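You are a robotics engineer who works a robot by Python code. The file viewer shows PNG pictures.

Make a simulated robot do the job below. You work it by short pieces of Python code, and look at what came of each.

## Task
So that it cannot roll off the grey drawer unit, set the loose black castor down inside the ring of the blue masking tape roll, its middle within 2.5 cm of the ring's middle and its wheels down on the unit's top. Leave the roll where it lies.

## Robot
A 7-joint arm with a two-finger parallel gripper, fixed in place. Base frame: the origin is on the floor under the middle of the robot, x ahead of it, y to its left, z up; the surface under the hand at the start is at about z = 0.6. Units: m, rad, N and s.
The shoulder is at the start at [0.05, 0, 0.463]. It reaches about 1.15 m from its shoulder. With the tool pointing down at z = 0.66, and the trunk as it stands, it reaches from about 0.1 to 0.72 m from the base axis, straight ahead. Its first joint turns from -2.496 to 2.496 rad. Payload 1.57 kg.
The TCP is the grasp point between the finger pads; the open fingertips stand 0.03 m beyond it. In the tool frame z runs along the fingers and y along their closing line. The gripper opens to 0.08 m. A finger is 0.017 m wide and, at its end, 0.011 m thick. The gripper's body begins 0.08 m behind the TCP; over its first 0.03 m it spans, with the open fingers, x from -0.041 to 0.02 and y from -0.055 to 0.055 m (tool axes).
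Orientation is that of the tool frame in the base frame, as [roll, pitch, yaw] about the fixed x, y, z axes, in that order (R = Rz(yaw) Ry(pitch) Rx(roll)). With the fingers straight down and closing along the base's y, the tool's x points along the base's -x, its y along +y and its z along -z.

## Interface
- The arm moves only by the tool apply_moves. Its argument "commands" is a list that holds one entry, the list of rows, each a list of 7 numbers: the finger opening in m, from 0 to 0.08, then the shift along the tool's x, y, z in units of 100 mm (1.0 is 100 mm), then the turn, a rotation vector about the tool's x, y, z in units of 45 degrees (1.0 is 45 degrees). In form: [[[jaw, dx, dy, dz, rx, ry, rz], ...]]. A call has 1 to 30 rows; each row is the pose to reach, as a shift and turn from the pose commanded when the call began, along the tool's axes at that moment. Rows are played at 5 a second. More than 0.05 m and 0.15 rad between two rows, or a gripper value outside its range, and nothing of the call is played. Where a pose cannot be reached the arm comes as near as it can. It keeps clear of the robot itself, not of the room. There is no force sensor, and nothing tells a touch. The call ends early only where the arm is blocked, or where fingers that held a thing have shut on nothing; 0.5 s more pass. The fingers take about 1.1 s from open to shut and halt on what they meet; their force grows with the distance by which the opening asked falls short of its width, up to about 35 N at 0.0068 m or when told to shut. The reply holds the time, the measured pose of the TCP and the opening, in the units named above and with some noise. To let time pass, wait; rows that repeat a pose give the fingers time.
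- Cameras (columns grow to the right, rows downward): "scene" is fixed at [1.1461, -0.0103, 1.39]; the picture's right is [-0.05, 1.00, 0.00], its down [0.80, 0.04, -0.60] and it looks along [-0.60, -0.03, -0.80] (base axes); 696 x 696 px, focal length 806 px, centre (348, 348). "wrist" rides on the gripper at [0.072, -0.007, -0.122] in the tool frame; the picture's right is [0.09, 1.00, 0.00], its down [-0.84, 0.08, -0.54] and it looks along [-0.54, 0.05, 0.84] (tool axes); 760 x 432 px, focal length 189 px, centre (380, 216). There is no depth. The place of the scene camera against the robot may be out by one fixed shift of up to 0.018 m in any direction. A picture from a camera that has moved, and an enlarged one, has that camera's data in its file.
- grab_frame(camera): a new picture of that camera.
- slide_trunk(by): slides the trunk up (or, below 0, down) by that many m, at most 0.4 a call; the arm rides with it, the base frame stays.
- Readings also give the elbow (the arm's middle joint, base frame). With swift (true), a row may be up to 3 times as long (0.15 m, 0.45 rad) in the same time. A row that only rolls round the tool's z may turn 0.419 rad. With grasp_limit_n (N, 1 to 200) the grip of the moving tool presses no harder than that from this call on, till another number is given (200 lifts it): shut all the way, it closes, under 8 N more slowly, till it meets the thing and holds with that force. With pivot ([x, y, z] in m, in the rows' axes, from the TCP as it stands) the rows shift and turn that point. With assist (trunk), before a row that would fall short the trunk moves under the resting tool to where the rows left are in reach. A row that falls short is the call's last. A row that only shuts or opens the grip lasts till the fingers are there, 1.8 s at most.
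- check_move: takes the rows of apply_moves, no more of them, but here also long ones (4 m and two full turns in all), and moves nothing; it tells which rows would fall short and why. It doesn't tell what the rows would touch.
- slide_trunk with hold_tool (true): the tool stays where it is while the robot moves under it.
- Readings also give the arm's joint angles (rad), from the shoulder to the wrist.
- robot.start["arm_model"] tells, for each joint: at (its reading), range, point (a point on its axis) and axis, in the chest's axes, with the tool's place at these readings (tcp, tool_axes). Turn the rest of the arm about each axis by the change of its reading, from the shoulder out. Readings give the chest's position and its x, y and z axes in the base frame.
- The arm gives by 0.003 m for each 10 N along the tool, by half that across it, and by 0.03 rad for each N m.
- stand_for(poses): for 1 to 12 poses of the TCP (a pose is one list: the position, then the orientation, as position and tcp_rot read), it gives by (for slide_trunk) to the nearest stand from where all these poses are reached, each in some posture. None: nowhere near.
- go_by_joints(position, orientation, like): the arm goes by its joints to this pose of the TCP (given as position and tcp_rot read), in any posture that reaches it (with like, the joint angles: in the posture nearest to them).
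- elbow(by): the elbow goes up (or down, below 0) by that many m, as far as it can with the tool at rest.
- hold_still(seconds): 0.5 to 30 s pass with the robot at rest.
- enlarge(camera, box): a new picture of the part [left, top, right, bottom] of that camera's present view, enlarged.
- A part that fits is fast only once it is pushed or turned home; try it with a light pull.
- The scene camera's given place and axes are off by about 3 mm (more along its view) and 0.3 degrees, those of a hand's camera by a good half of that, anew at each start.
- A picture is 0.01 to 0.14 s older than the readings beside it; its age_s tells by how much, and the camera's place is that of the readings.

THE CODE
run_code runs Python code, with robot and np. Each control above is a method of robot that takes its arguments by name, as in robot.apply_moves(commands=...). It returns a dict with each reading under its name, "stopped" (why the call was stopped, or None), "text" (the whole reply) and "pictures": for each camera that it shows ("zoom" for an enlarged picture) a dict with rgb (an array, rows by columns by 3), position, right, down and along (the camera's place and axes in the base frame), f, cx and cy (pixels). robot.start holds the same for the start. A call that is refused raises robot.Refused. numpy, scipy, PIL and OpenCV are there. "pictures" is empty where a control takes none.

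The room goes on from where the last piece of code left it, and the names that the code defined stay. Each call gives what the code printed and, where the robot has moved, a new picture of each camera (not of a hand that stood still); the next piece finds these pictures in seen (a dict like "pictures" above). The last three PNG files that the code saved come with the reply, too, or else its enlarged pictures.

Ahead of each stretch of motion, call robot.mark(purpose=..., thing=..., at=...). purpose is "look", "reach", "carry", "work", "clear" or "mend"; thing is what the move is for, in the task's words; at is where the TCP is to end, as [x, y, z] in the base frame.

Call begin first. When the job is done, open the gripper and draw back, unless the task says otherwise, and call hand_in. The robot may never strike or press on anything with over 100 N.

Request:
begin()

```text
The code runs in /workdir/runs/start0.
time: 0.0
position: [0.5358, 0.011, 0.7373]
tcp_rot: [-3.14, 0.001, 3.141]
gripper_width: 0.0803
joint angles: [-0.023, 0.099, 0.0, 0.29, -0.002, 0.56, 0.021]
elbow: [0.2975, 0.0041, 1.0301]
trunk travel left (down, up): [-0.183, 0.027]
chest position: [0.0006, 0.0013, 0.5468]
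chest axes: [[1.0, 0.0, -0.0015], [0.0, 1.0, -0.001], [0.0015, 0.001, 1.0]]
at 0 s; pictures: scene, wrist
```

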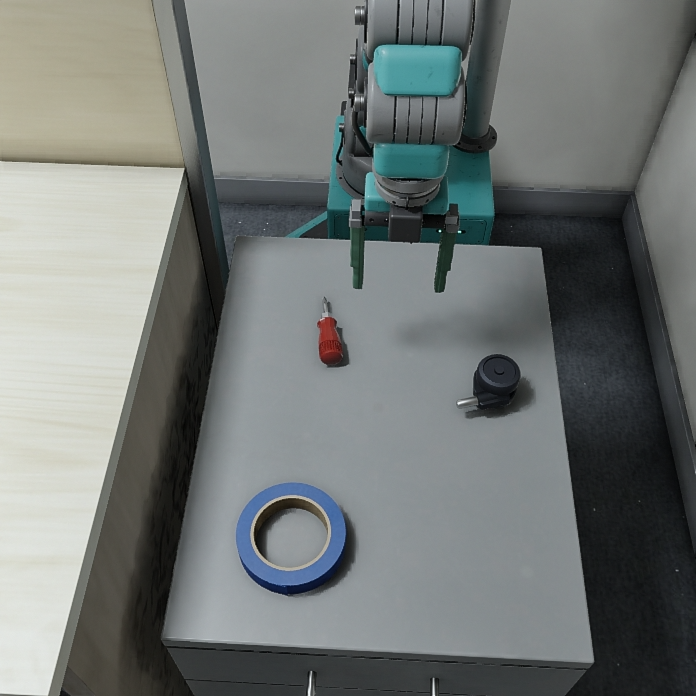

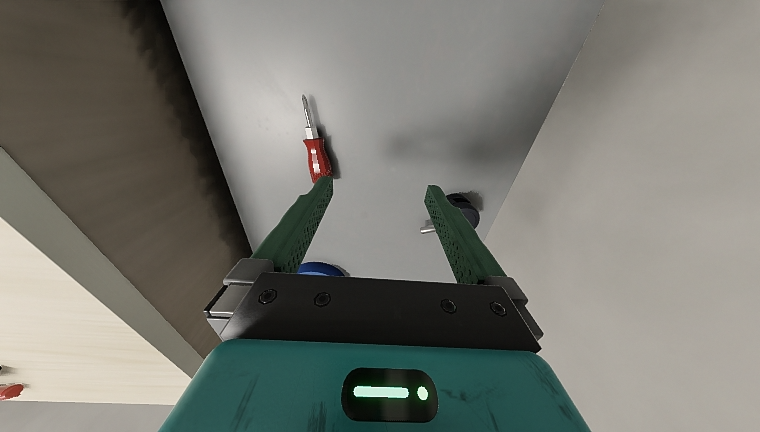

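```python
from PIL import Image
print(robot.start.keys())
print(robot.start['text'] if 'text' in robot.start else '')
for k,p in robot.start['pictures'].items():
    print(k,{a:b for a,b in p.items() if a!='rgb'})
print(robot.start['arm_model'])
z1=robot.enlarge(camera='scene',box=[435,325,551,441])
z2=robot.enlarge(camera='scene',box=[222,468,362,608])
z3=robot.enlarge(camera='wrist',box=[390,170,510,260])
for z in (z1,z2,z3):
    print({a:b for a,b in z['pictures']['zoom'].items() if a!='rgb'}, z['pictures']['zoom']['rgb'].shape)
```

```text
dict_keys(['stopped', 'text', 'time', 'position', 'tcp_rot', 'gripper_width', 'joint angles', 'elbow', 'trunk travel left (down, up)', 'chest position', 'chest axes', 'pictures', 'arm_model'])
time: 0.0
position: [0.5358, 0.011, 0.7373]
tcp_rot: [-3.14, 0.001, 3.141]
gripper_width: 0.0803
joint angles: [-0.023, 0.099, 0.0, 0.29, -0.002, 0.56, 0.021]
elbow: [0.2975, 0.0041, 1.0301]
trunk travel left (down, up): [-0.183, 0.027]
chest position: [0.0006, 0.0013, 0.5468]
chest axes: [[1.0, 0.0, -0.0015], [0.0, 1.0, -0.001], [0.0015, 0.001, 1.0]]
scene {'position': array([ 1.1461, -0.0103,  1.39  ]), 'right': array([-0.0492,  0.9988,  0.    ]), 'down': array([ 0.7967,  0.0392, -0.6031]), 'along': array([-0.6023, -0.0296, -0.7977]), 'f': 806.0, 'cx': 348.0, 'cy': 348.0, 'age_s': 0.102}
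wrist {'position': array([0.4632, 0.0045, 0.8587]), 'right': array([-9.360e-02,  9.956e-01, -5.000e-04]), 'down': array([0.8371, 0.0791, 0.5412]), 'along': array([ 0.5389,  0.0502, -0.8409]), 'f': 189.3, 'cx': 380.0, 'cy': 216.0, 'age_s': 0.103}
{'at': [-0.02217, 0.10018, 0.0007, 0.28955, -0.0014, 0.56077, 0.02164], 'range': [[-2.46091, 2.46091], [-0.41888, 0.64577], [-0.62832, 0.62832], [-0.29671, 0.64577], [-2.86234, 2.86234], [-0.68068, 0.68068], [-3.00197, 3.00197]], 'point': [[0.0493, -0.0005, -0.0847], [0.0705, -0.0002, 0.1425], [0.1129, 0.0005, 0.2801], [0.2955, 0.004, 0.483], [0.367, 0.0055, 0.4912], [0.5331, 0.0092, 0.4064], [0.5332, 0.0092, 0.3464]], 'axis': [[0.0015, 0.001, -1.0], [-0.0664, 2.9993, 0.0029], [1.9109, 0.0429, -0.5888], [-0.0867, 3.999, 0.0097], [0.9933, 0.0213, 0.1138], [-0.0645, 2.9993, 0.0029], [0.0022, 0.001, -1.0]], 'slides': [False, False, False, False, False, False, False], 'tcp': [0.5335, 0.0094, 0.1914], 'tool_axes': [[-1.0, 0.0002, -0.0022], [0.0002, 1.0, 0.001], [0.0022, 0.001, -1.0]]}
{'position': array([ 1.1461, -0.0103,  1.39  ]), 'right': array([-0.0492,  0.9988,  0.    ]), 'down': array([ 0.7967,  0.0392, -0.6031]), 'along': array([-0.6023, -0.0296, -0.7977]), 'f': 4835.9, 'cx': -522.0, 'cy': 138.0, 'age_s': 0.102} (696, 696, 3)
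{'position': array([ 1.1461, -0.0103,  1.39  ]), 'right': array([-0.0492,  0.9988,  0.    ]), 'down': array([ 0.7967,  0.0392, -0.6031]), 'along': array([-0.6023, -0.0296, -0.7977]), 'f': 4006.9, 'cx': 626.4, 'cy': -596.6, 'age_s': 0.102} (696, 696, 3)
{'position': array([0.4632, 0.0045, 0.8587]), 'right': array([-9.360e-02,  9.956e-01, -5.000e-04]), 'down': array([0.8371, 0.0791, 0.5412]), 'along': array([ 0.5389,  0.0502, -0.8409]), 'f': 908.8, 'cx': 44.0, 'cy': 220.8, 'age_s': 0.103} (432, 760, 3)
at 0 s; pictures: 002_zoom.png, 003_zoom.png, 004_zoom.png
```

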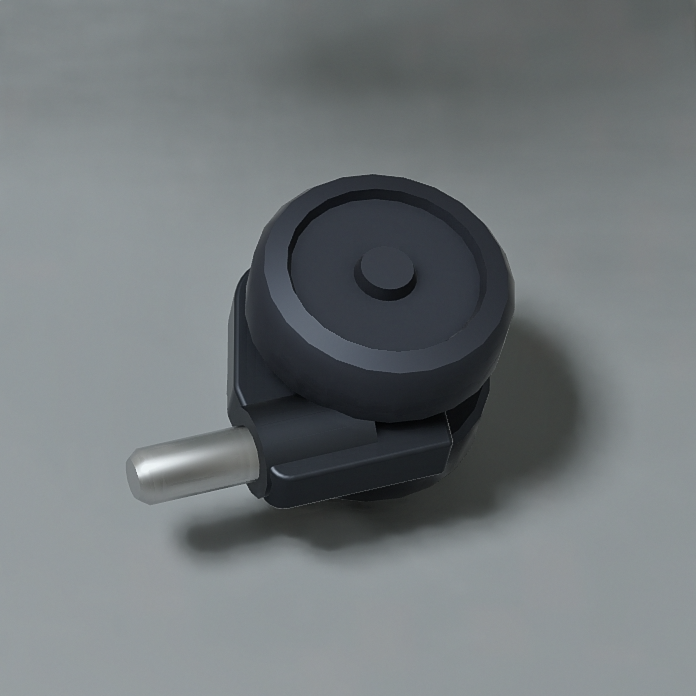

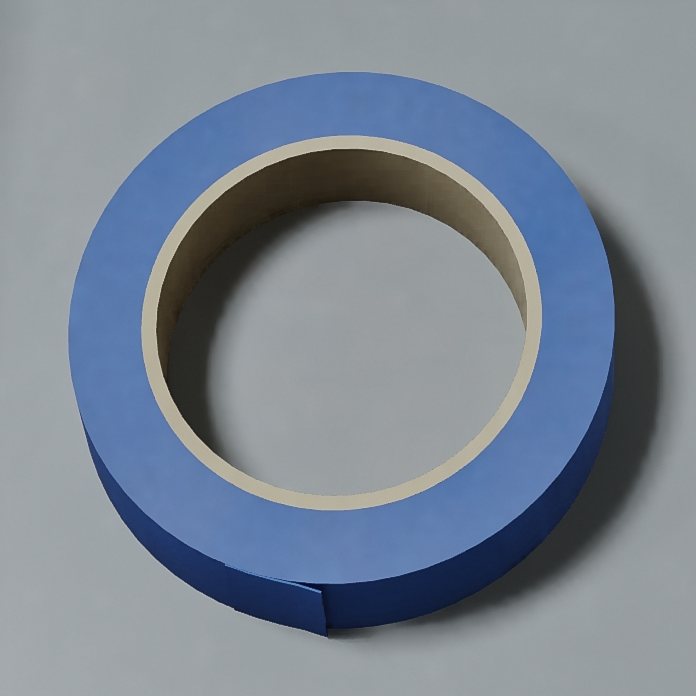

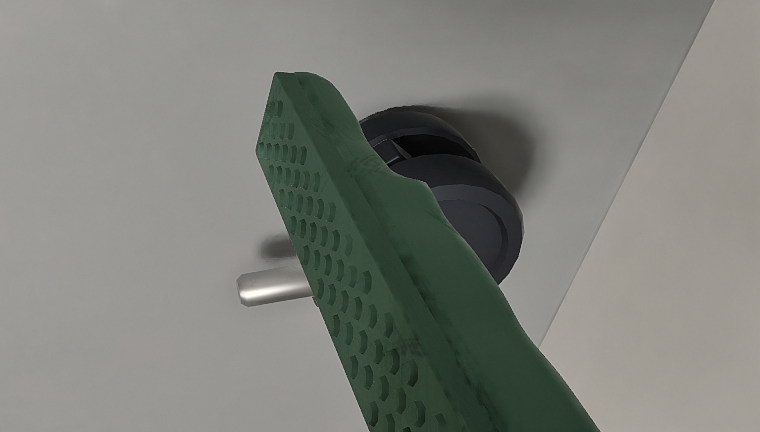

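```python
Z={}
Z['castor']=z1['pictures']['zoom'];Z['ring']=z2['pictures']['zoom'];Z['wcastor']=z3['pictures']['zoom']
def zoom(cam,box,name):
    Z[name]=robot.enlarge(camera=cam,box=box)['pictures']['zoom']; return Z[name]
zoom('scene',[335,190,465,320],'fing')
zoom('scene',[272,275,388,391],'sd')
zoom('wrist',[240,85,430,193],'wsd')
```

```text
at 0 s; pictures: 005_zoom.png, 006_zoom.png, 007_zoom.png
```

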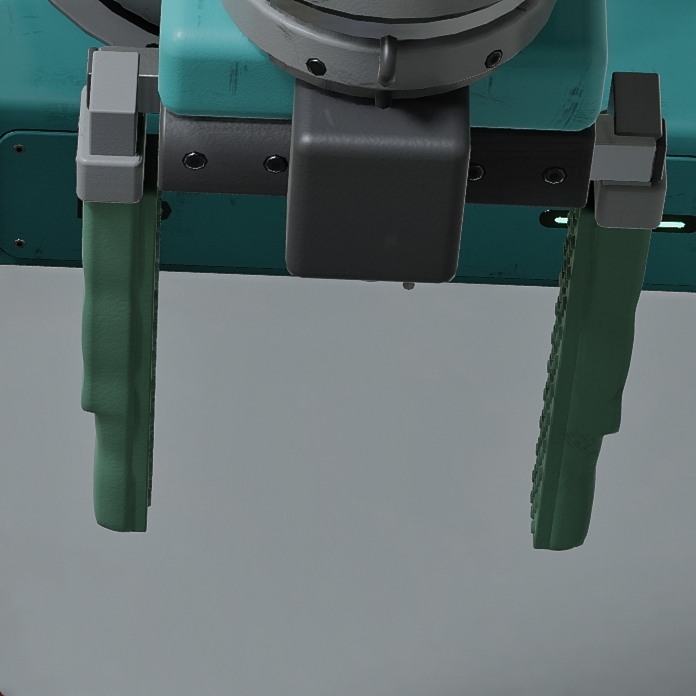

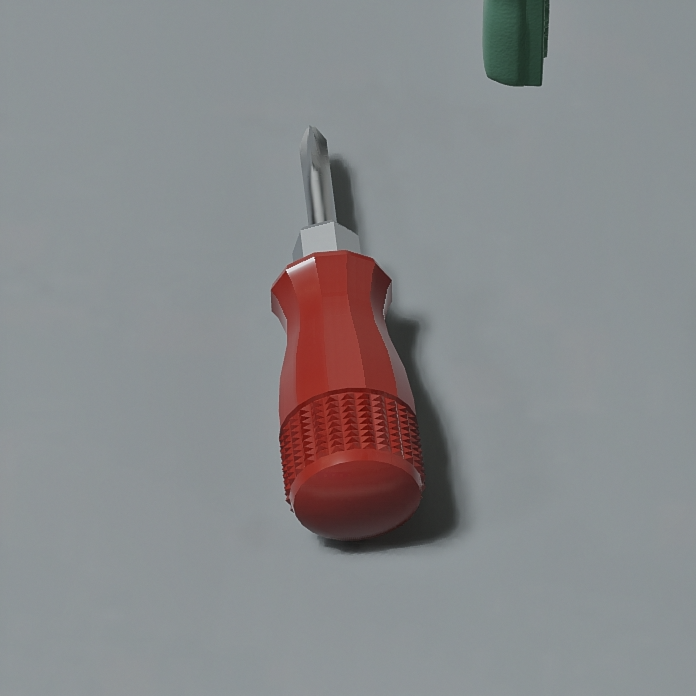

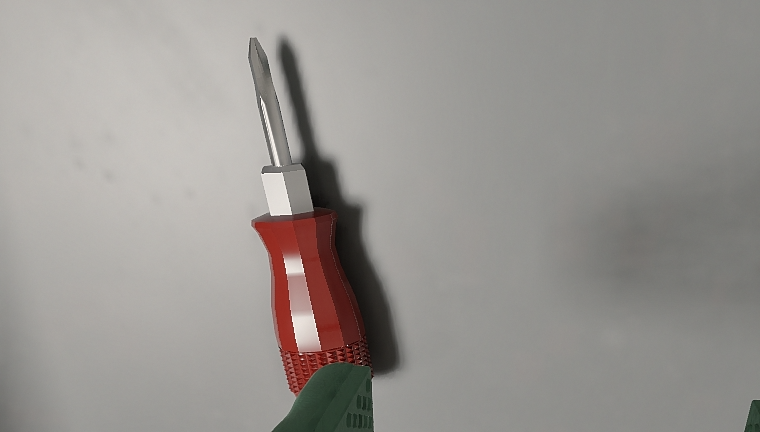

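```python
from scipy.spatial.transform import Rotation as Rot
from scipy.optimize import least_squares
np.set_printoptions(precision=4,suppress=True)
def ray(p,u,v):
    d=p['along']+p['right']*(u-p['cx'])/p['f']+p['down']*(v-p['cy'])/p['f']
    return d/np.linalg.norm(d)
def proj(p,X,sh=0):
    d=np.asarray(X)-(p['position']+sh)
    w=d@p['along']
    return np.stack([p['cx']+p['f']*(d@p['right'])/w,p['cy']+p['f']*(d@p['down'])/w],-1)
def onz(p,u,v,z,sh=0):
    d=ray(p,u,v);o=p['position']+sh
    return o+d*(z-o[2])/d[2]
def tri(obs):
    A=np.zeros((3,3));b=np.zeros(3)
    for o,d in obs:
        M=np.eye(3)-np.outer(d,d);A+=M;b+=M@o
    X=np.linalg.solve(A,b)
    return X,[ (np.eye(3)-np.outer(d,d))@(X-o) for o,d in obs]
def ob(n,u,v,sh=0): return (Z[n]['position']+sh,ray(Z[n],u,v))
print('sd tip',tri([ob('sd',311,126),ob('wsd',253,38)]))
print('sd hex',tri([ob('sd',334,222),ob('wsd',282,172)]))
print('stem end',tri([ob('castor',134,478),ob('wcastor',240,291)]))
tcp=np.array(robot.start['position'])
for s in(-1,1):
    for dx in (0.0085,0.006):
        print(s,dx,proj(Z['fing'],tcp+[dx,s*0.040,-0.03]))
print('finger corner',tri([ob('fing',533,547),ob('wcastor',256,152)]))
for dx in(-.0085,.0085): print(proj(Z['wcastor'],tcp+[dx,0.040,-0.03]))
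for z in (0.6,0.625,0.65):
    print(z,'ring in',np.linalg.norm(onz(Z['ring'],156,325,z)-onz(Z['ring'],527,318,z)),'out',np.linalg.norm(onz(Z['ring'],68,335,z)-onz(Z['ring'],615,318,z)),onz(Z['ring'],342,318,z), 'wheel',np.linalg.norm(onz(Z['castor'],250,290,z)-onz(Z['castor'],515,290,z)),onz(Z['castor'],387,267,z))
```

```text
sd tip (array([ 0.4724, -0.0774,  0.6082]), [array([-0.0009, -0.003 ,  0.001 ]), array([ 0.0009,  0.003 , -0.001 ])])
sd hex (array([ 0.5049, -0.0704,  0.6155]), [array([-0.0008, -0.0032,  0.0009]), array([ 0.0008,  0.0032, -0.0009])])
stem end (array([0.6387, 0.0878, 0.6183]), [array([ 0.0002, -0.0017, -0.0004]), array([-0.0002,  0.0017,  0.0004])])
-1 0.0085 [121.57 520.46]
-1 0.006 [122.0677 511.5452]
1 0.0085 [502.5927 534.5574]
1 0.006 [502.459  525.5959]
finger corner (array([0.5437, 0.0558, 0.7021]), [array([ 0.0003, -0.0021, -0.0005]), array([-0.0003,  0.0021,  0.0005])])
[267.4574  84.6299]
[247.3061 166.4312]
0.6 ring in 0.0781064546264611 out 0.11504316454764188 [ 0.7939 -0.0876  0.6   ] wheel 0.05301040036145685 [0.5731 0.1442 0.6   ]
0.625 ring in 0.07563473137878829 out 0.11140255807461524 [ 0.8051 -0.0852  0.625 ] wheel 0.051332856046220864 [0.5912 0.1393 0.625 ]
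0.65 ring in 0.07316300813111547 out 0.1077619516015886 [ 0.8162 -0.0827  0.65  ] wheel 0.049655311730984884 [0.6093 0.1345 0.65  ]
at 0 s; pictures: none, as the robot has not moved
```

```python
import cv2
S=Z['ring']
sh0=-0.0055*S['right']-0.002*S['down']
print('sh0',sh0)
print('sd tip',tri([ob('sd',311,126,sh0),ob('wsd',253,38)]))
print('sd hex',tri([ob('sd',334,222,sh0),ob('wsd',282,172)]))
print('stem end',tri([ob('castor',134,478,sh0),ob('wcastor',240,291)]))
# ring: cardboard top annulus
im=S['rgb'].astype(int)
m=((im[...,0]>140)&(im[...,0]-im[...,2]>8)).astype(np.uint8)
m=cv2.morphologyEx(m,cv2.MORPH_OPEN,np.ones((3,3)))
cs,h=cv2.findContours(m,cv2.RETR_CCOMP,cv2.CHAIN_APPROX_NONE)
cs=sorted(cs,key=len)[-2:]
def fitc(P):
    A=np.c_[2*P[:,:2],np.ones(len(P))];b=(P[:,:2]**2).sum(1)
    x=np.linalg.lstsq(A,b,rcond=None)[0];r=np.sqrt(x[2]+x[0]**2+x[1]**2)
    return x[:2],r,np.std(np.linalg.norm(P[:,:2]-x[:2],axis=1))
ringc=[c[:,0,:]+.5 for c in cs]
for c in ringc:
    print(len(c),fitc(np.array([onz(S,u,v,0.624,sh0) for u,v in c])))
c0,r0,_=fitc(np.array([onz(S,u,v,0.624,sh0) for u,v in ringc[0]]))
for z in (0.598,0.6,0.602,0.604,0.606):
    print(z,np.linalg.norm(onz(S,355,201,z,sh0)[:2]-c0),r0)
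C=Z['castor']
for z in (0.620,0.624):
    a=onz(C,134,478,z,sh0);b=onz(C,249,454,z,sh0)
    print(z,a,b,np.linalg.norm(a-b),(a-b)/np.linalg.norm(a-b))
    e1=onz(C,141,447,z,sh0)-onz(C,238,427,z,sh0);e2=onz(C,152,504,z,sh0)-onz(C,250,482,z,sh0)
    print(e1/np.linalg.norm(e1),e2/np.linalg.norm(e2))
for z in (0.64,0.644,0.648): print(z,onz(C,387,267,z,sh0))
g=np.clip((C['rgb']/255.)**0.55*300,0,255).astype(np.uint8)
Image.fromarray(g[150:560,100:560]).resize((1150,1025),Image.LANCZOS).save('c.png')
```

```text
sh0 [-0.0013 -0.0056  0.0012]
sd tip (array([ 0.4717, -0.0803,  0.6083]), [array([-0.0001, -0.0004,  0.0001]), array([ 0.0001,  0.0004, -0.0001])])
sd hex (array([ 0.5042, -0.0732,  0.616 ]), [array([-0.0001, -0.0005,  0.0001]), array([ 0.0001,  0.0005, -0.0001])])
stem end (array([0.6372, 0.0846, 0.6203]), [array([-0.0001,  0.0007,  0.0002]), array([ 0.0001, -0.0007, -0.0002])])
1017 (array([ 0.8026, -0.091 ]), np.float64(0.038013400045367886), np.float64(7.427776089646494e-05))
1091 (array([ 0.8026, -0.091 ]), np.float64(0.040657397097354525), np.float64(6.637154579215585e-05))
0.598 0.038539585613606826 0.038013400045367886
0.6 0.037570640334315106 0.038013400045367886
0.602 0.03660224561172785 0.038013400045367886
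0.604 0.03563444633133639 0.038013400045367886
0.606 0.03466729236166855 0.038013400045367886
0.62 [0.6372 0.0839 0.62  ] [0.6306 0.1059 0.62  ] 0.02300717399613456 [ 0.2841 -0.9588  0.    ]
[ 0.2824 -0.9593  0.    ] [ 0.2993 -0.9542 -0.    ]
0.624 [0.6398 0.0833 0.624 ] [0.6333 0.1053 0.624 ] 0.02288784314015271 [ 0.2841 -0.9588  0.    ]
[ 0.2824 -0.9593  0.    ] [ 0.2993 -0.9542  0.    ]
0.64 [0.5999 0.1311 0.64  ]
0.644 [0.6028 0.1303 0.644 ]
0.648 [0.6057 0.1295 0.648 ]
at 0 s; pictures: c.png
```

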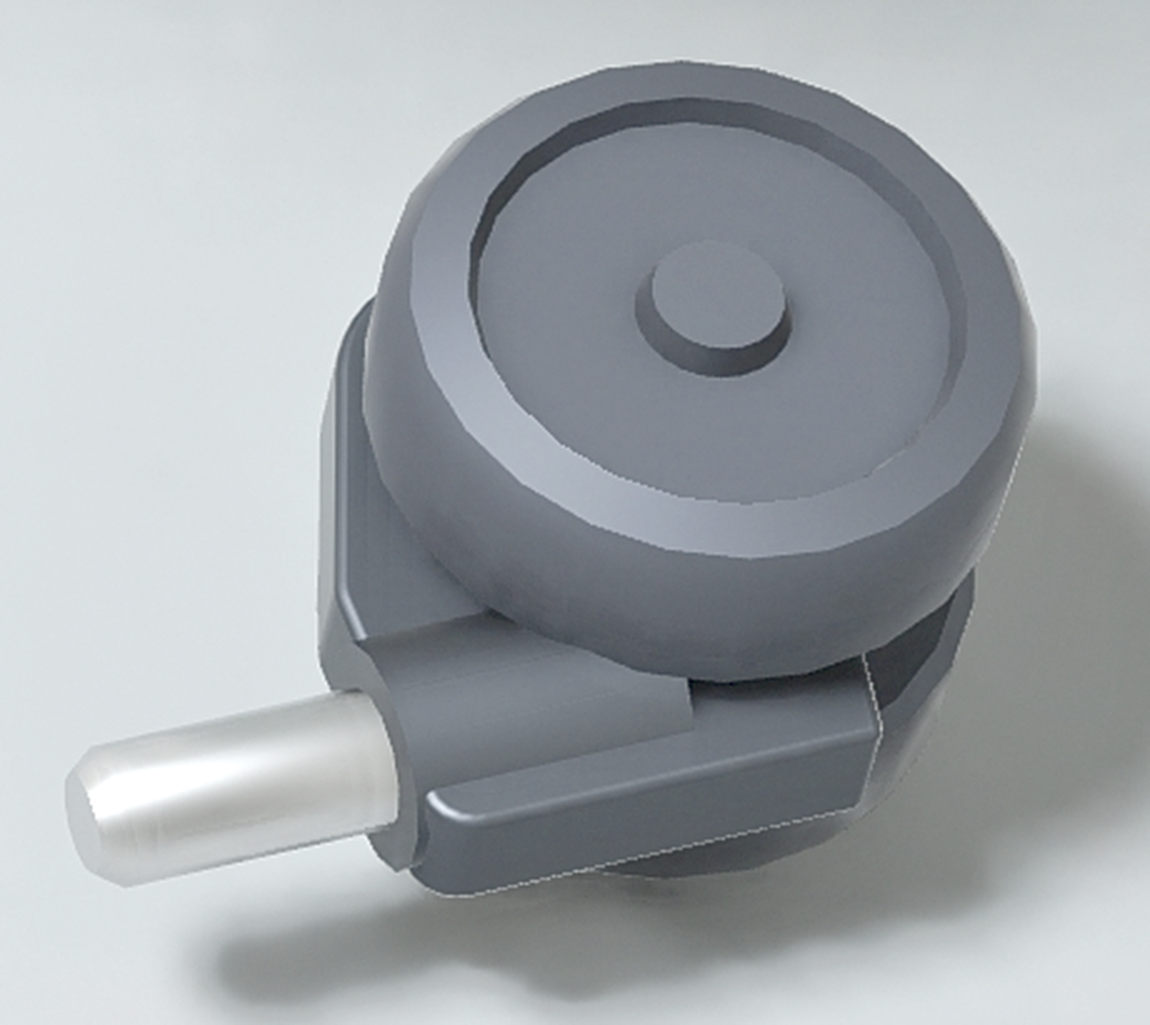

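```python
ez=np.array([0,0,1.])
def circ(c,n,r,N=48):
    n=n/np.linalg.norm(n);a=np.cross(n,[0.3,0.5,0.81]);a/=np.linalg.norm(a);b=np.cross(n,a)
    t=np.linspace(0,2*np.pi,N+1)[:,None]
    return c+r*(np.cos(t)*a+np.sin(t)*b)
def model(c,s,f,W=0.022,off=0.019,top=0.033,L=0.022):
    n=np.cross(s,f);out=[]
    for sg in(-1,1):
        out+=[circ(c+sg*W*n,n,0.019),circ(c+sg*(W-0.009)*n,n,0.025),circ(c+sg*W*n,n,0.005)]
    b=c+off*f+top*s
    out+=[circ(b,s,0.0055),circ(b,s,0.009),circ(b+(L-.002)*s,s,0.0055),circ(b+L*s,s,0.004)]
    return out
def overlay(p,curves,name,sh=0,scale=1.5,gam=0.6):
    g=np.clip((p['rgb']/255.)**gam*270,0,255).astype(np.uint8)
    g=cv2.resize(g,None,fx=scale,fy=scale,interpolation=cv2.INTER_CUBIC)
    for cv in curves:
        q=(proj(p,cv,sh)*scale-.5)*16
        cv2.polylines(g,[q.astype(np.int32)],False,(255,0,0),1,cv2.LINE_AA,4)
    Image.fromarray(g).save(name)
s=np.array([0.288,-0.9576,0]);s/=np.linalg.norm(s);f=np.cross(ez,s)
hub=onz(C,387,267,0.643,sh0);cc=hub-0.022*ez
e=onz(C,134,478,0.621,sh0)
print(cc,(e-cc)@s,(e-cc)@f)
M=model(cc,s,f,off=(e-cc)@f,top=(e-cc)@s-0.022)
overlay(C,M,'a.png',sh0);overlay(Z['wcastor'],M,'b.png')
def Rtool(h,tilt):
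    # h: horizontal unit direction toward which the fingers lean; tilt from vertical; camera underneath
    z=h*np.sin(tilt)-ez*np.cos(tilt);x=-h*np.cos(tilt)-ez*np.sin(tilt)
    return np.c_[x,np.cross(z,x),z]
def rows(poses,p0,R0):
    return [[float(j),*map(float,R0.T@(p-p0)*10),*map(float,Rot.from_matrix(R0.T@R).as_rotvec()/(np.pi/4))] for j,p,R in poses]
p0=np.array(robot.start['position']);R0=Rot.from_euler('xyz',robot.start['tcp_rot']).as_matrix()
a=np.radians(45)
Rg=Rtool(s,-(np.pi/2-a))
print(Rg)
mid=e-0.010*s
pg=mid-0.020*Rg[:,2]
for yaw in(0,-20,20,40):
    h=np.array([np.cos(np.radians(yaw)),np.sin(np.radians(yaw)),0])
    Rp=Rtool(h,a)
    cp=np.array([0.8026,-0.091,0.624])
    pp=cp-Rp@Rg.T@(cc-pg)
    print(yaw,pg,pp)
    print(robot.check_move(commands=[rows([(0.04,pg-0.05*Rg[:,2],Rg),(0.04,pg,Rg),(0,pg+0.06*ez,Rg),(0,pp+0.06*ez,Rp),(0,pp,Rp)],p0,R0)])['text'])
```

```text
[0.6021 0.1305 0.621 ] 0.05507556424093517 0.020789456599579353
[[-0.2037  0.9576 -0.2037]
 [ 0.6771  0.288   0.6771]
 [ 0.7071  0.     -0.7071]]
0 [0.639  0.0798 0.6351] [ 0.7885 -0.0702  0.6832]
would fall short: row 1, 4 (row 1: joint 6 at its end (1 is at the shoulder); short by 0.069 m and 0.75 rad; another posture of the arm reaches the last pose; with assist the robot looks for a place from which the rows are in reach)
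-20 [0.639  0.0798 0.6351] [ 0.7964 -0.0666  0.6832]
would fall short: row 1, 4 (row 1: joint 6 at its end (1 is at the shoulder); short by 0.069 m and 0.75 rad; another posture of the arm reaches the last pose; with assist the robot looks for a place from which the rows are in reach)
20 [0.639  0.0798 0.6351] [ 0.7822 -0.0763  0.6832]
would fall short: row 1, 4 (row 1: joint 6 at its end (1 is at the shoulder); short by 0.069 m and 0.75 rad; another posture of the arm reaches the last pose; with assist the robot looks for a place from which the rows are in reach)
40 [0.639  0.0798 0.6351] [ 0.7784 -0.0842  0.6832]
would fall short: row 1, 4 (row 1: joint 6 at its end (1 is at the shoulder); short by 0.069 m and 0.75 rad; another posture of the arm reaches the last pose; with assist the robot looks for a place from which the rows are in reach)
at 0 s; pictures: scene, wrist, a.png, b.png
```

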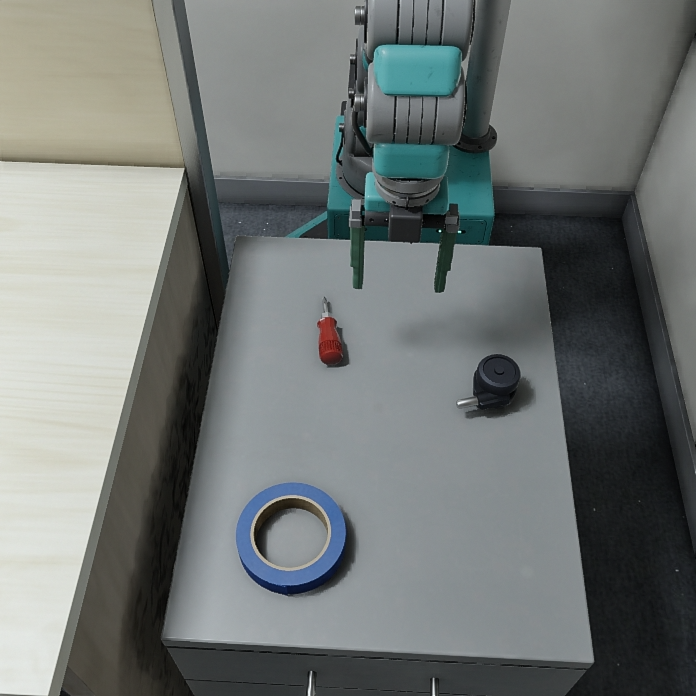

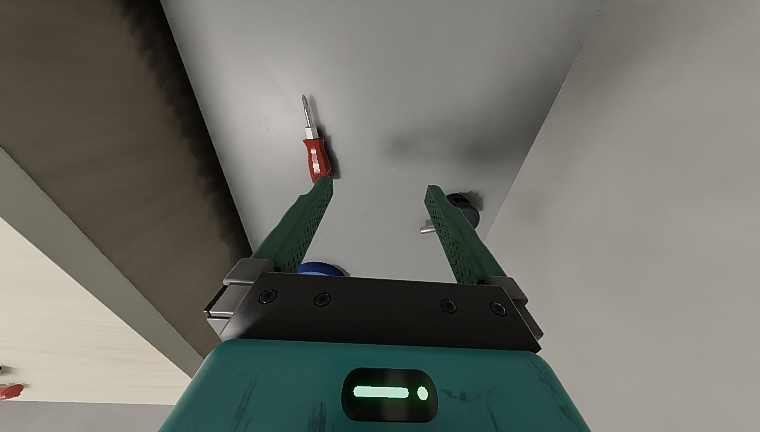

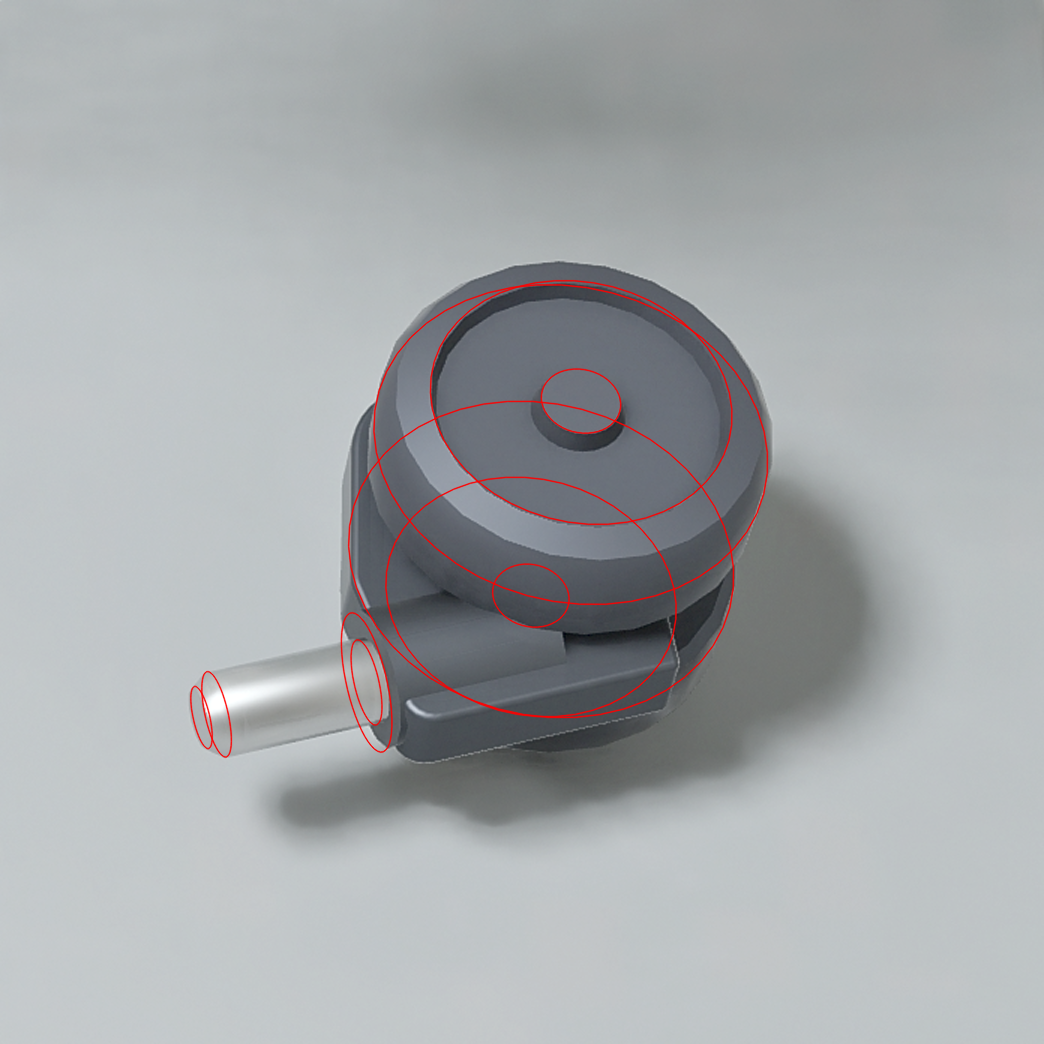

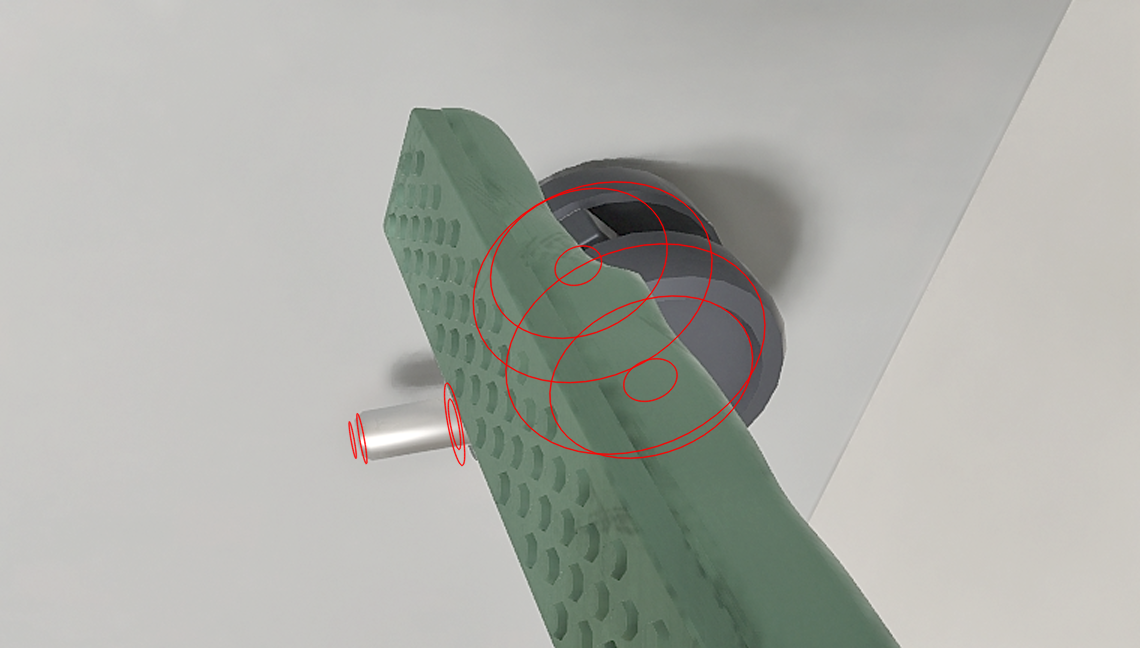

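```python
AM=robot.start['arm_model'];q0=np.array(AM['at']);rng=np.array(AM['range'])
chp=np.array(robot.start['chest position']);chR=np.array(robot.start['chest axes']).T
def fk(q,dz=0,pts=False):
    R=np.eye(3);t=np.zeros(3);P=[]
    for i in range(7):
        a=np.array(AM['axis'][i]);p=np.array(AM['point'][i])
        P.append(chp+dz*ez+chR@(R@p+t))
        Ri=Rot.from_rotvec(a*(q[i]-q0[i])).as_matrix()
        t=R@(p-Ri@p)+t;R=R@Ri
    p=chp+dz*ez+chR@(R@np.array(AM['tcp'])+t);Rt=chR@R@np.array(AM['tool_axes']).T
    return (p,Rt,np.array(P)) if pts else (p,Rt)
mult=np.linalg.norm(AM['axis'],axis=1)
def ik(p,R,qi,dz=0,w=0.002):
    def r(q):
        pp,RR=fk(q,dz)
        return np.r_[pp-p,0.3*Rot.from_matrix(R.T@RR).as_rotvec(),w*(q-qi)*mult]
    o=least_squares(r,np.clip(qi,rng[:,0]+1e-4,rng[:,1]-1e-4),bounds=(rng[:,0],rng[:,1]))
    return o.x,np.linalg.norm(o.fun[:6])
print(fk(q0))
def interp(pa,Ra,pb,Rb,t):
    return pa+(pb-pa)*t, Ra@Rot.from_rotvec(Rot.from_matrix(Ra.T@Rb).as_rotvec()*t).as_matrix()
q=q0
for t in np.linspace(0,1,8):
    p,R=interp(p0,R0,pg-0.05*Rg[:,2],Rg,t)
    q,er=ik(p,R,q);print(round(t,2),q,round(er,4))
q,er=ik(pg,Rg,q);print(q,er,fk(q,pts=True)[2])
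ps=[(0.06,*interp(p0,R0,pg-0.05*Rg[:,2],Rg,t)) for t in np.linspace(0,1,15)[1:]]
print(robot.check_move(commands=[rows(ps,p0,R0)])['text'])
print(rows(ps,p0,R0)[-1])
```

```text
(array([0.5344, 0.0109, 0.7374]), array([[-1.    ,  0.0002,  0.0007],
       [ 0.0002,  1.    ,  0.    ],
       [-0.0007, -0.    , -1.    ]]))
0.0 [-0.0226  0.1013  0.0001  0.288  -0.0019  0.5616  0.0227] 0.0
0.14 [-0.0039  0.1336  0.0153  0.251   0.0507  0.6087  0.1771] 0.0
0.29 [0.0092 0.1659 0.0354 0.2145 0.1106 0.6513 0.3423] 0.0
0.43 [0.104  0.1959 0.0018 0.1858 0.2796 0.6807 0.5177] 0.0025
0.57 [ 0.1643  0.2157 -0.0084  0.1781  0.411   0.6807  0.695 ] 0.0129
0.71 [ 0.2243  0.2376 -0.0202  0.1675  0.5487  0.6807  0.8822] 0.0183
0.86 [ 0.285   0.2623 -0.0352  0.1521  0.692   0.6807  1.0824] 0.0188
1.0 [ 0.3352  0.2908 -0.0463  0.1296  0.8278  0.6807  1.2987] 0.0145
[ 0.3053  0.3019 -0.064   0.1402  0.8292  0.6611  1.2837] 3.921681876635186e-06 [[ 0.0498  0.0007  0.462 ]
 [ 0.0703 -0.0057  0.6892]
 [ 0.1783 -0.0399  0.7781]
 [ 0.4398 -0.0891  0.8394]
 [ 0.51   -0.1031  0.8467]
 [ 0.6828 -0.0658  0.7872]
 [ 0.6706 -0.0252  0.7447]]
would fall short: row 8, 9, 10, 11, 12, 13, 14 (row 8: joint 6 at its end (1 is at the shoulder); short by 0.011 m and 0.122 rad; another posture of the arm reaches the last pose; with assist the robot looks for a place from which the rows are in reach)
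[0.06, -1.1331122989795814, 0.3508415997061098, 0.6686007789298241, -0.6380534895276435, 0.8597897172258742, 1.537909883811404]
at 0 s; pictures: scene, wrist
```

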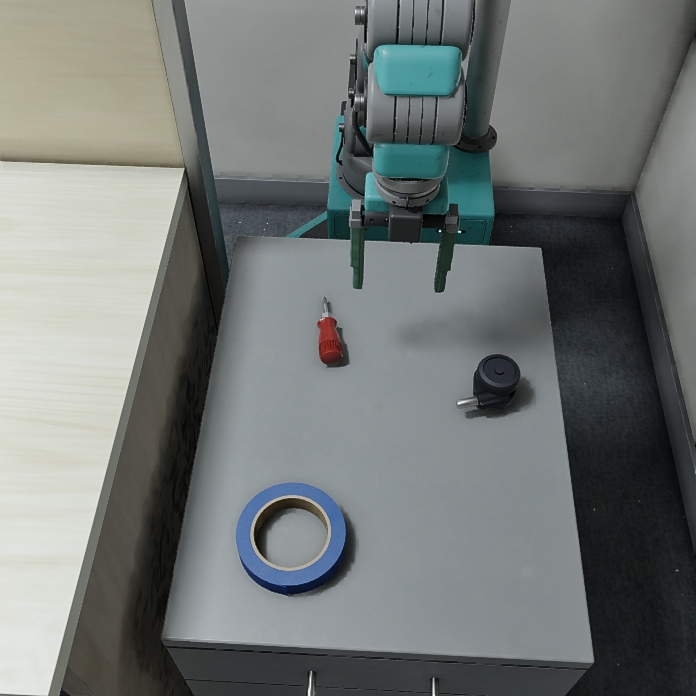

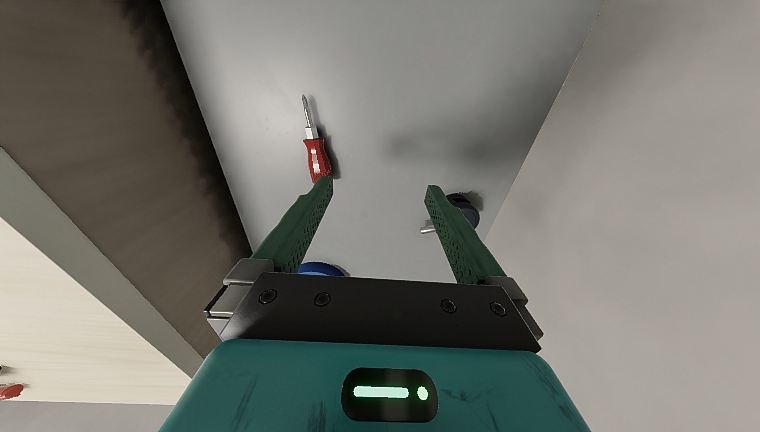

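```python
def Rgrasp(tilt,phi,s=s):
    return Rot.from_rotvec(s*np.radians(phi)).as_matrix()@Rtool(s,-np.radians(tilt))
for tilt in (25,30,35,45):
    for phi in (0,8,15):
        Rg=Rgrasp(tilt,phi);pg=mid-0.020*Rg[:,2]
        q=q0;out=[]
        for t in np.linspace(0,1,5)[1:]:
            q,er=ik(*interp(p0,R0,pg-0.04*Rg[:,2],Rg,t),q)
        out.append((q[5],er))
        q,er=ik(pg,Rg,q);out.append((q[5],er));qg=q
        q,er=ik(pg+0.04*ez,Rg,q);out.append((q[5],er))
        Rp=Rtool(np.array([1.,0,0]),np.radians(90-tilt));pp=cp-Rp@Rg.T@(cc-pg)
        for t in np.linspace(0,1,5)[1:]:
            q,er=ik(*interp(pg+0.04*ez,Rg,pp+0.04*ez,Rp,t),q)
        q,er=ik(pp,Rp,q)
        print(tilt,phi,Rg[:,2],np.array(out).ravel(),'\n   ',qg,q,round(er,4))
```

```text
25 0 [-0.1217  0.4047 -0.9063] [0.6684 0.     0.6213 0.     0.6594 0.    ] 
    [-0.063   0.2508  0.0951  0.165   0.2823  0.6213  1.284 ] [-0.1861  0.2011  0.3162  0.2716 -0.1654  0.0866 -0.3845] 0.0
25 8 [-0.0009  0.441  -0.8975] [0.5783 0.     0.5412 0.     0.5766 0.    ] 
    [-0.0231  0.2239  0.0888  0.2195  0.3166  0.5412  1.173 ] [-0.176   0.2045  0.3117  0.2687 -0.1166  0.0889 -0.4259] 0.0
25 15 [ 0.1029  0.4723 -0.8754] [0.5085 0.     0.4766 0.     0.5107 0.    ] 
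    [0.0042 0.2062 0.0924 0.2605 0.3552 0.4766 1.0615] [-0.165   0.2076  0.3068  0.2664 -0.0711  0.0908 -0.4636] 0.0
30 0 [-0.144   0.4788 -0.866 ] [0.6807 0.     0.6326 0.     0.6688 0.    ] 
    [-0.0187  0.2609  0.0921  0.1604  0.3711  0.6326  1.267 ] [-0.0271  0.2129  0.1762  0.2721  0.049   0.1223 -0.3825] 0.0
30 8 [-0.0286  0.5135 -0.8576] [0.5963 0.     0.5583 0.     0.5918 0.    ] 
    [-0.0203  0.2338  0.1161  0.2117  0.3561  0.5583  1.1393] [-0.0484  0.2138  0.189   0.2664  0.0114  0.127  -0.3619] 0.0
30 15 [ 0.0706  0.5434 -0.8365] [0.5298 0.     0.4971 0.     0.5292 0.    ] 
    [0.0059 0.2166 0.1217 0.2519 0.3879 0.4971 1.019 ] [-0.0347  0.2165  0.1794  0.264   0.042   0.129  -0.3776] 0.0
35 0 [-0.1652  0.5493 -0.8192] [0.6807 0.002  0.6391 0.     0.6725 0.    ] 
    [ 0.2133  0.2745 -0.0449  0.1553  0.6484  0.6391  1.2803] [ 0.6512  0.1892 -0.3554  0.2254  0.9138  0.2083 -0.408 ] 0.0
35 8 [-0.056   0.5821 -0.8112] [0.6157 0.     0.5768 0.     0.608  0.    ] 
    [-0.0181  0.245   0.1413  0.2032  0.3989  0.5768  1.1107] [ 0.0337  0.2179  0.1056  0.2516  0.0712  0.1767 -0.292 ] 0.0
35 15 [ 0.0378  0.6103 -0.7912] [0.553  0.     0.5193 0.     0.5491 0.    ] 
    [0.0068 0.2283 0.1483 0.2423 0.4236 0.5193 0.9827] [ 0.0416  0.2202  0.0994  0.2482  0.0843  0.1794 -0.2952] 0.0
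45 0 [-0.2037  0.6771 -0.7071] [0.6807 0.01   0.6611 0.     0.6807 0.003 ] 
    [ 0.3014  0.3018 -0.0613  0.1406  0.8254  0.6611  1.2824] [ 0.6479  0.2095 -0.3493  0.1451  0.6165  0.3281 -0.0794] 0.0
45 8 [-0.1094  0.7055 -0.7002] [0.6576 0.     0.6167 0.     0.6427 0.    ] 
    [-0.0141  0.2709  0.184   0.1842  0.4995  0.6167  1.0707] [ 0.1628  0.2292 -0.0145  0.2007  0.1538  0.2917 -0.1857] 0.0
45 15 [-0.0284  0.7299 -0.683 ] [0.6033 0.     0.5677 0.     0.5923 0.    ] 
    [0.0065 0.2553 0.1928 0.2202 0.5081 0.5677 0.9294] [ 0.1384  0.2317  0.0031  0.1963  0.1257  0.2951 -0.1844] 0.0
at 0 s; pictures: none, as the robot has not moved
```

```python
cmd={'p':p0.copy(),'R':R0.copy(),'j':0.08}
def ease(n):
    t=np.linspace(0,1,n+1)[1:]
    return 0.5*t+0.5*(3*t*t-2*t**3)
def line(p,R,j,n,frm=None):
    j0,pa,Ra=frm or (cmd['j'],cmd['p'],cmd['R'])
    return [(j0+(j-j0)*t,*interp(pa,Ra,p,R,t)) for t in ease(n)]
def chk(ps):
    return robot.check_move(commands=[rows(ps,cmd['p'],cmd['R'])])['text']
def play(ps,**k):
    r=robot.apply_moves(commands=[rows(ps,cmd['p'],cmd['R'])],**k)
    cmd['j'],cmd['p'],cmd['R']=ps[-1]
    Rm=Rot.from_euler('xyz',r['tcp_rot']).as_matrix()
    print(r['text'],'\nstopped',r['stopped'],'\nerr',np.array(r['position'])-cmd['p'],Rot.from_matrix(Rm@cmd['R'].T).as_rotvec())
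    return r
Rg=Rgrasp(35,8)
base=e-0.022*s
tip=base+0.0085*s-0.010*ez
pg=tip-0.03*Rg[:,2]
pre=pg-0.04*Rg[:,2]
ps=line(pre,Rg,0.036,13)
t=chk(ps+[(0.036,pg,Rg)]);print(pre,pg,t)
if 'would fall short' not in t:
    robot.mark(purpose='reach',thing='black castor',at=[float(x) for x in pg])
    r1=play(ps)
    zoom('wrist',[285,140,475,248],'w1')
    zoom('scene',[410,310,540,440],'s1')
```

```text
[0.6379 0.0559 0.6678] [0.6356 0.0792 0.6353] every row is in reach
time: 4.1
position: [0.637, 0.0564, 0.6676]
tcp_rot: [2.975, -0.607, 1.959]
gripper_width: 0.0349
joint angles: [-0.03, 0.227, 0.168, 0.218, 0.349, 0.578, 1.1]
elbow: [0.4171, -0.088, 0.9297]
joints allow a turn about the tool's z of: [1.92, -4.014]
trunk travel left (down, up): [-0.183, 0.027]
chest position: [0.001, 0.001, 0.5468]
chest axes: [[1.0, 0.0, -0.0023], [0.0, 1.0, -0.0006], [0.0023, 0.0006, 1.0]] 
stopped None 
err [-0.0009  0.0005 -0.0002] [0.0017 0.0036 0.0008]
at 4 s; pictures: scene, wrist, 017_zoom.png, 018_zoom.png
```

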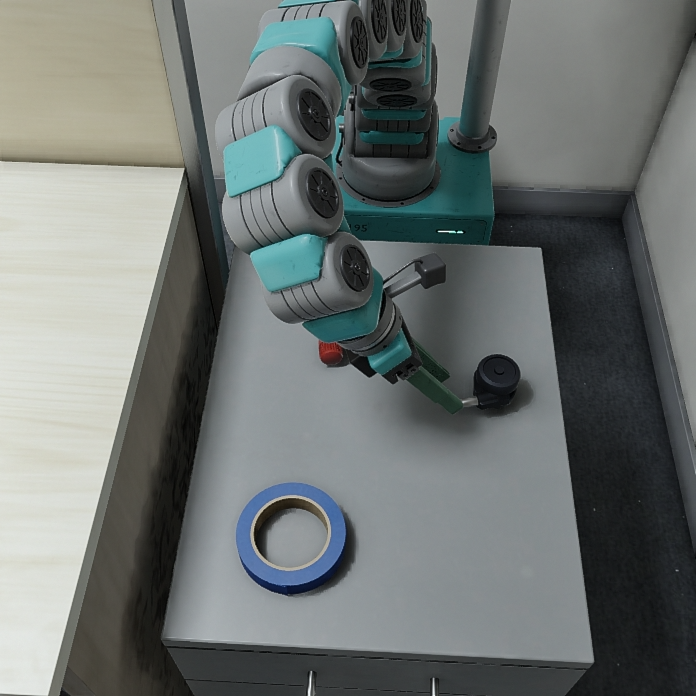

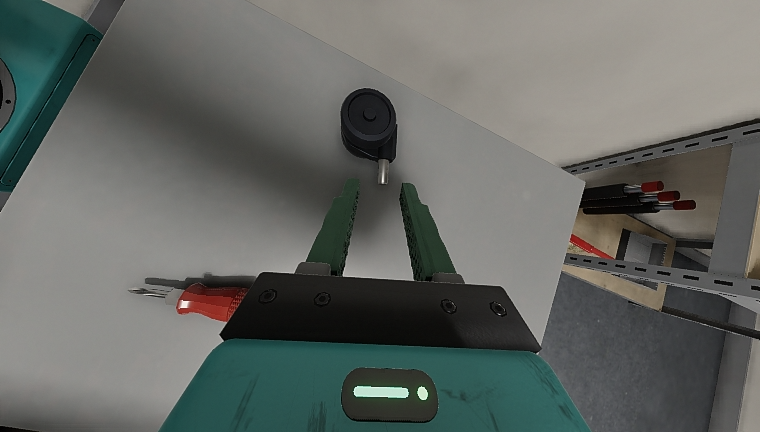

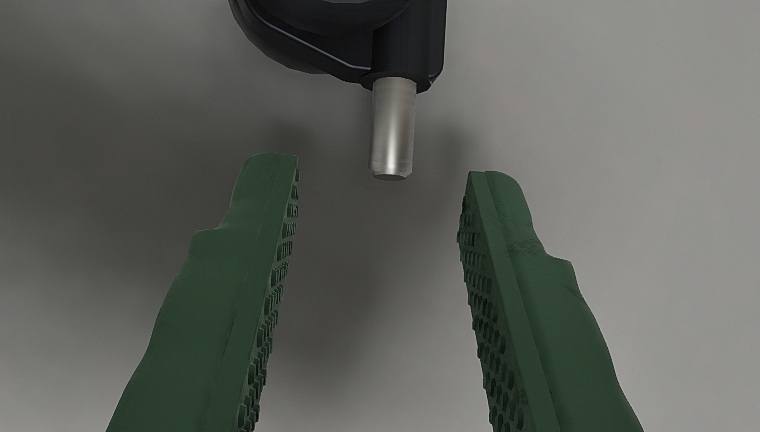

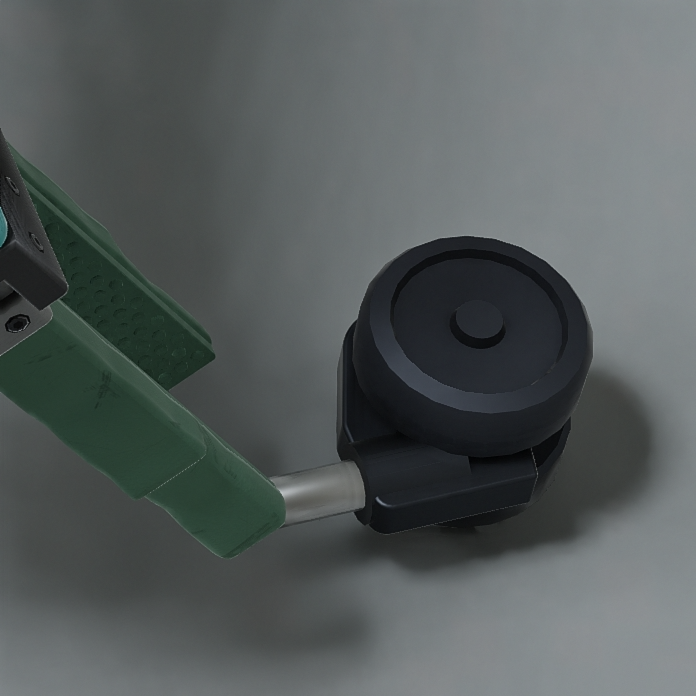

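```python
W=zoom('wrist',[270,78,481,198],'w2')
overlay(W,M,'a.png',scale=2)
print('stem end',tri([ob('castor',134,478,sh0),ob('wcastor',240,291),ob('w1',390,177)]))
print('stem end wrist only',tri([ob('wcastor',240,291),ob('w1',390,177)]))
def meas(r): return np.array(r['position']),Rot.from_euler('xyz',r['tcp_rot']).as_matrix()
pm,Rm=meas(r1)
for sy in(-1,1):
    X=pm+Rm@[0.0085,sy*0.0175,0.03]
    print(sy,X,proj(Z['w1'],X),proj(Z['s1'],X,sh0))
X,_=tri([ob('w1',297,155),ob('s1',215,356,sh0)]);print(Rm.T@(X-pm),_)
zoom('wrist',[100,255,258,345],'wsd2')
```

```text
stem end (array([0.6373, 0.0856, 0.6207]), [array([-0.0001,  0.0018,  0.0003]), array([0.0002, 0.0003, 0.0003]), array([-0.0001, -0.0021, -0.0006])])
stem end wrist only (array([0.6377, 0.0869, 0.6197]), [array([-0.0002,  0.0012,  0.0003]), array([ 0.0002, -0.0012, -0.0003])])
-1 [0.616  0.0754 0.6458] [301.0252 168.3663] [223.3143 354.3769]
1 [0.6492 0.0854 0.6505] [462.3472 182.3287] [279.0854 475.1666]
[ 0.0083 -0.019   0.0321] [array([ 0.0004, -0.002 , -0.0005]), array([-0.0004,  0.002 ,  0.0005])]
at 4 s; pictures: a.png
```

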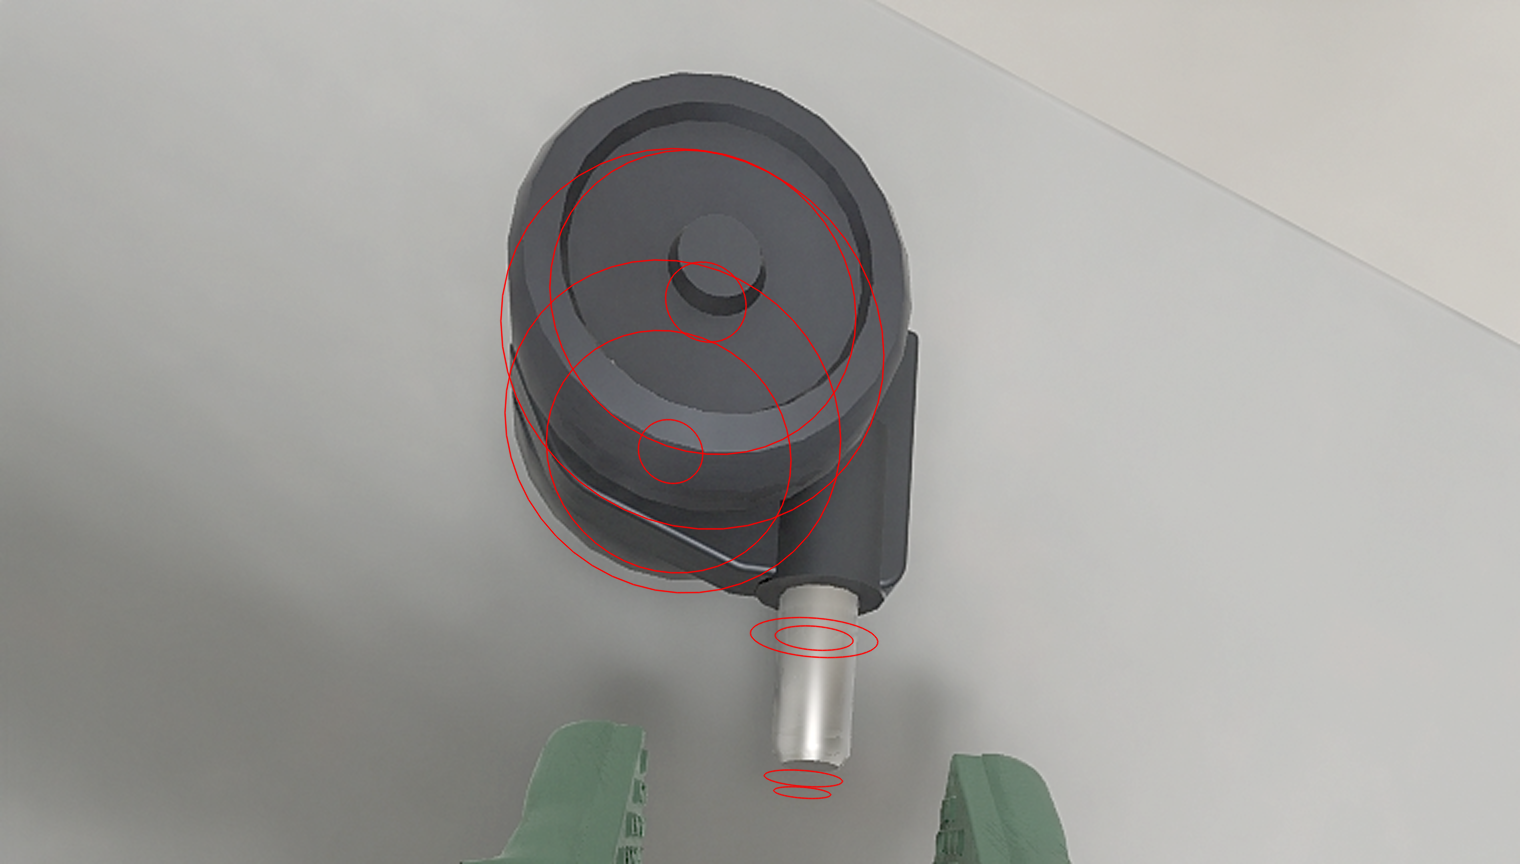

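```python
def crop(n,box,name,k=4,gam=0.6):
    g=np.clip((Z[n]['rgb']/255.)**gam*270,0,255).astype(np.uint8)
    l,t,r,b=box
    return Image.fromarray(g[t:b,l:r]).resize(((r-l)*k,(b-t)*k),Image.LANCZOS).save(name)
Image.fromarray(Z['wsd2']['rgb']).save('a.png')
crop('s1',[100,280,400,580],'b.png',3)
crop('w1',[230,60,550,260],'c.png',4)
```

```text
at 4 s; pictures: a.png, b.png, c.png
```

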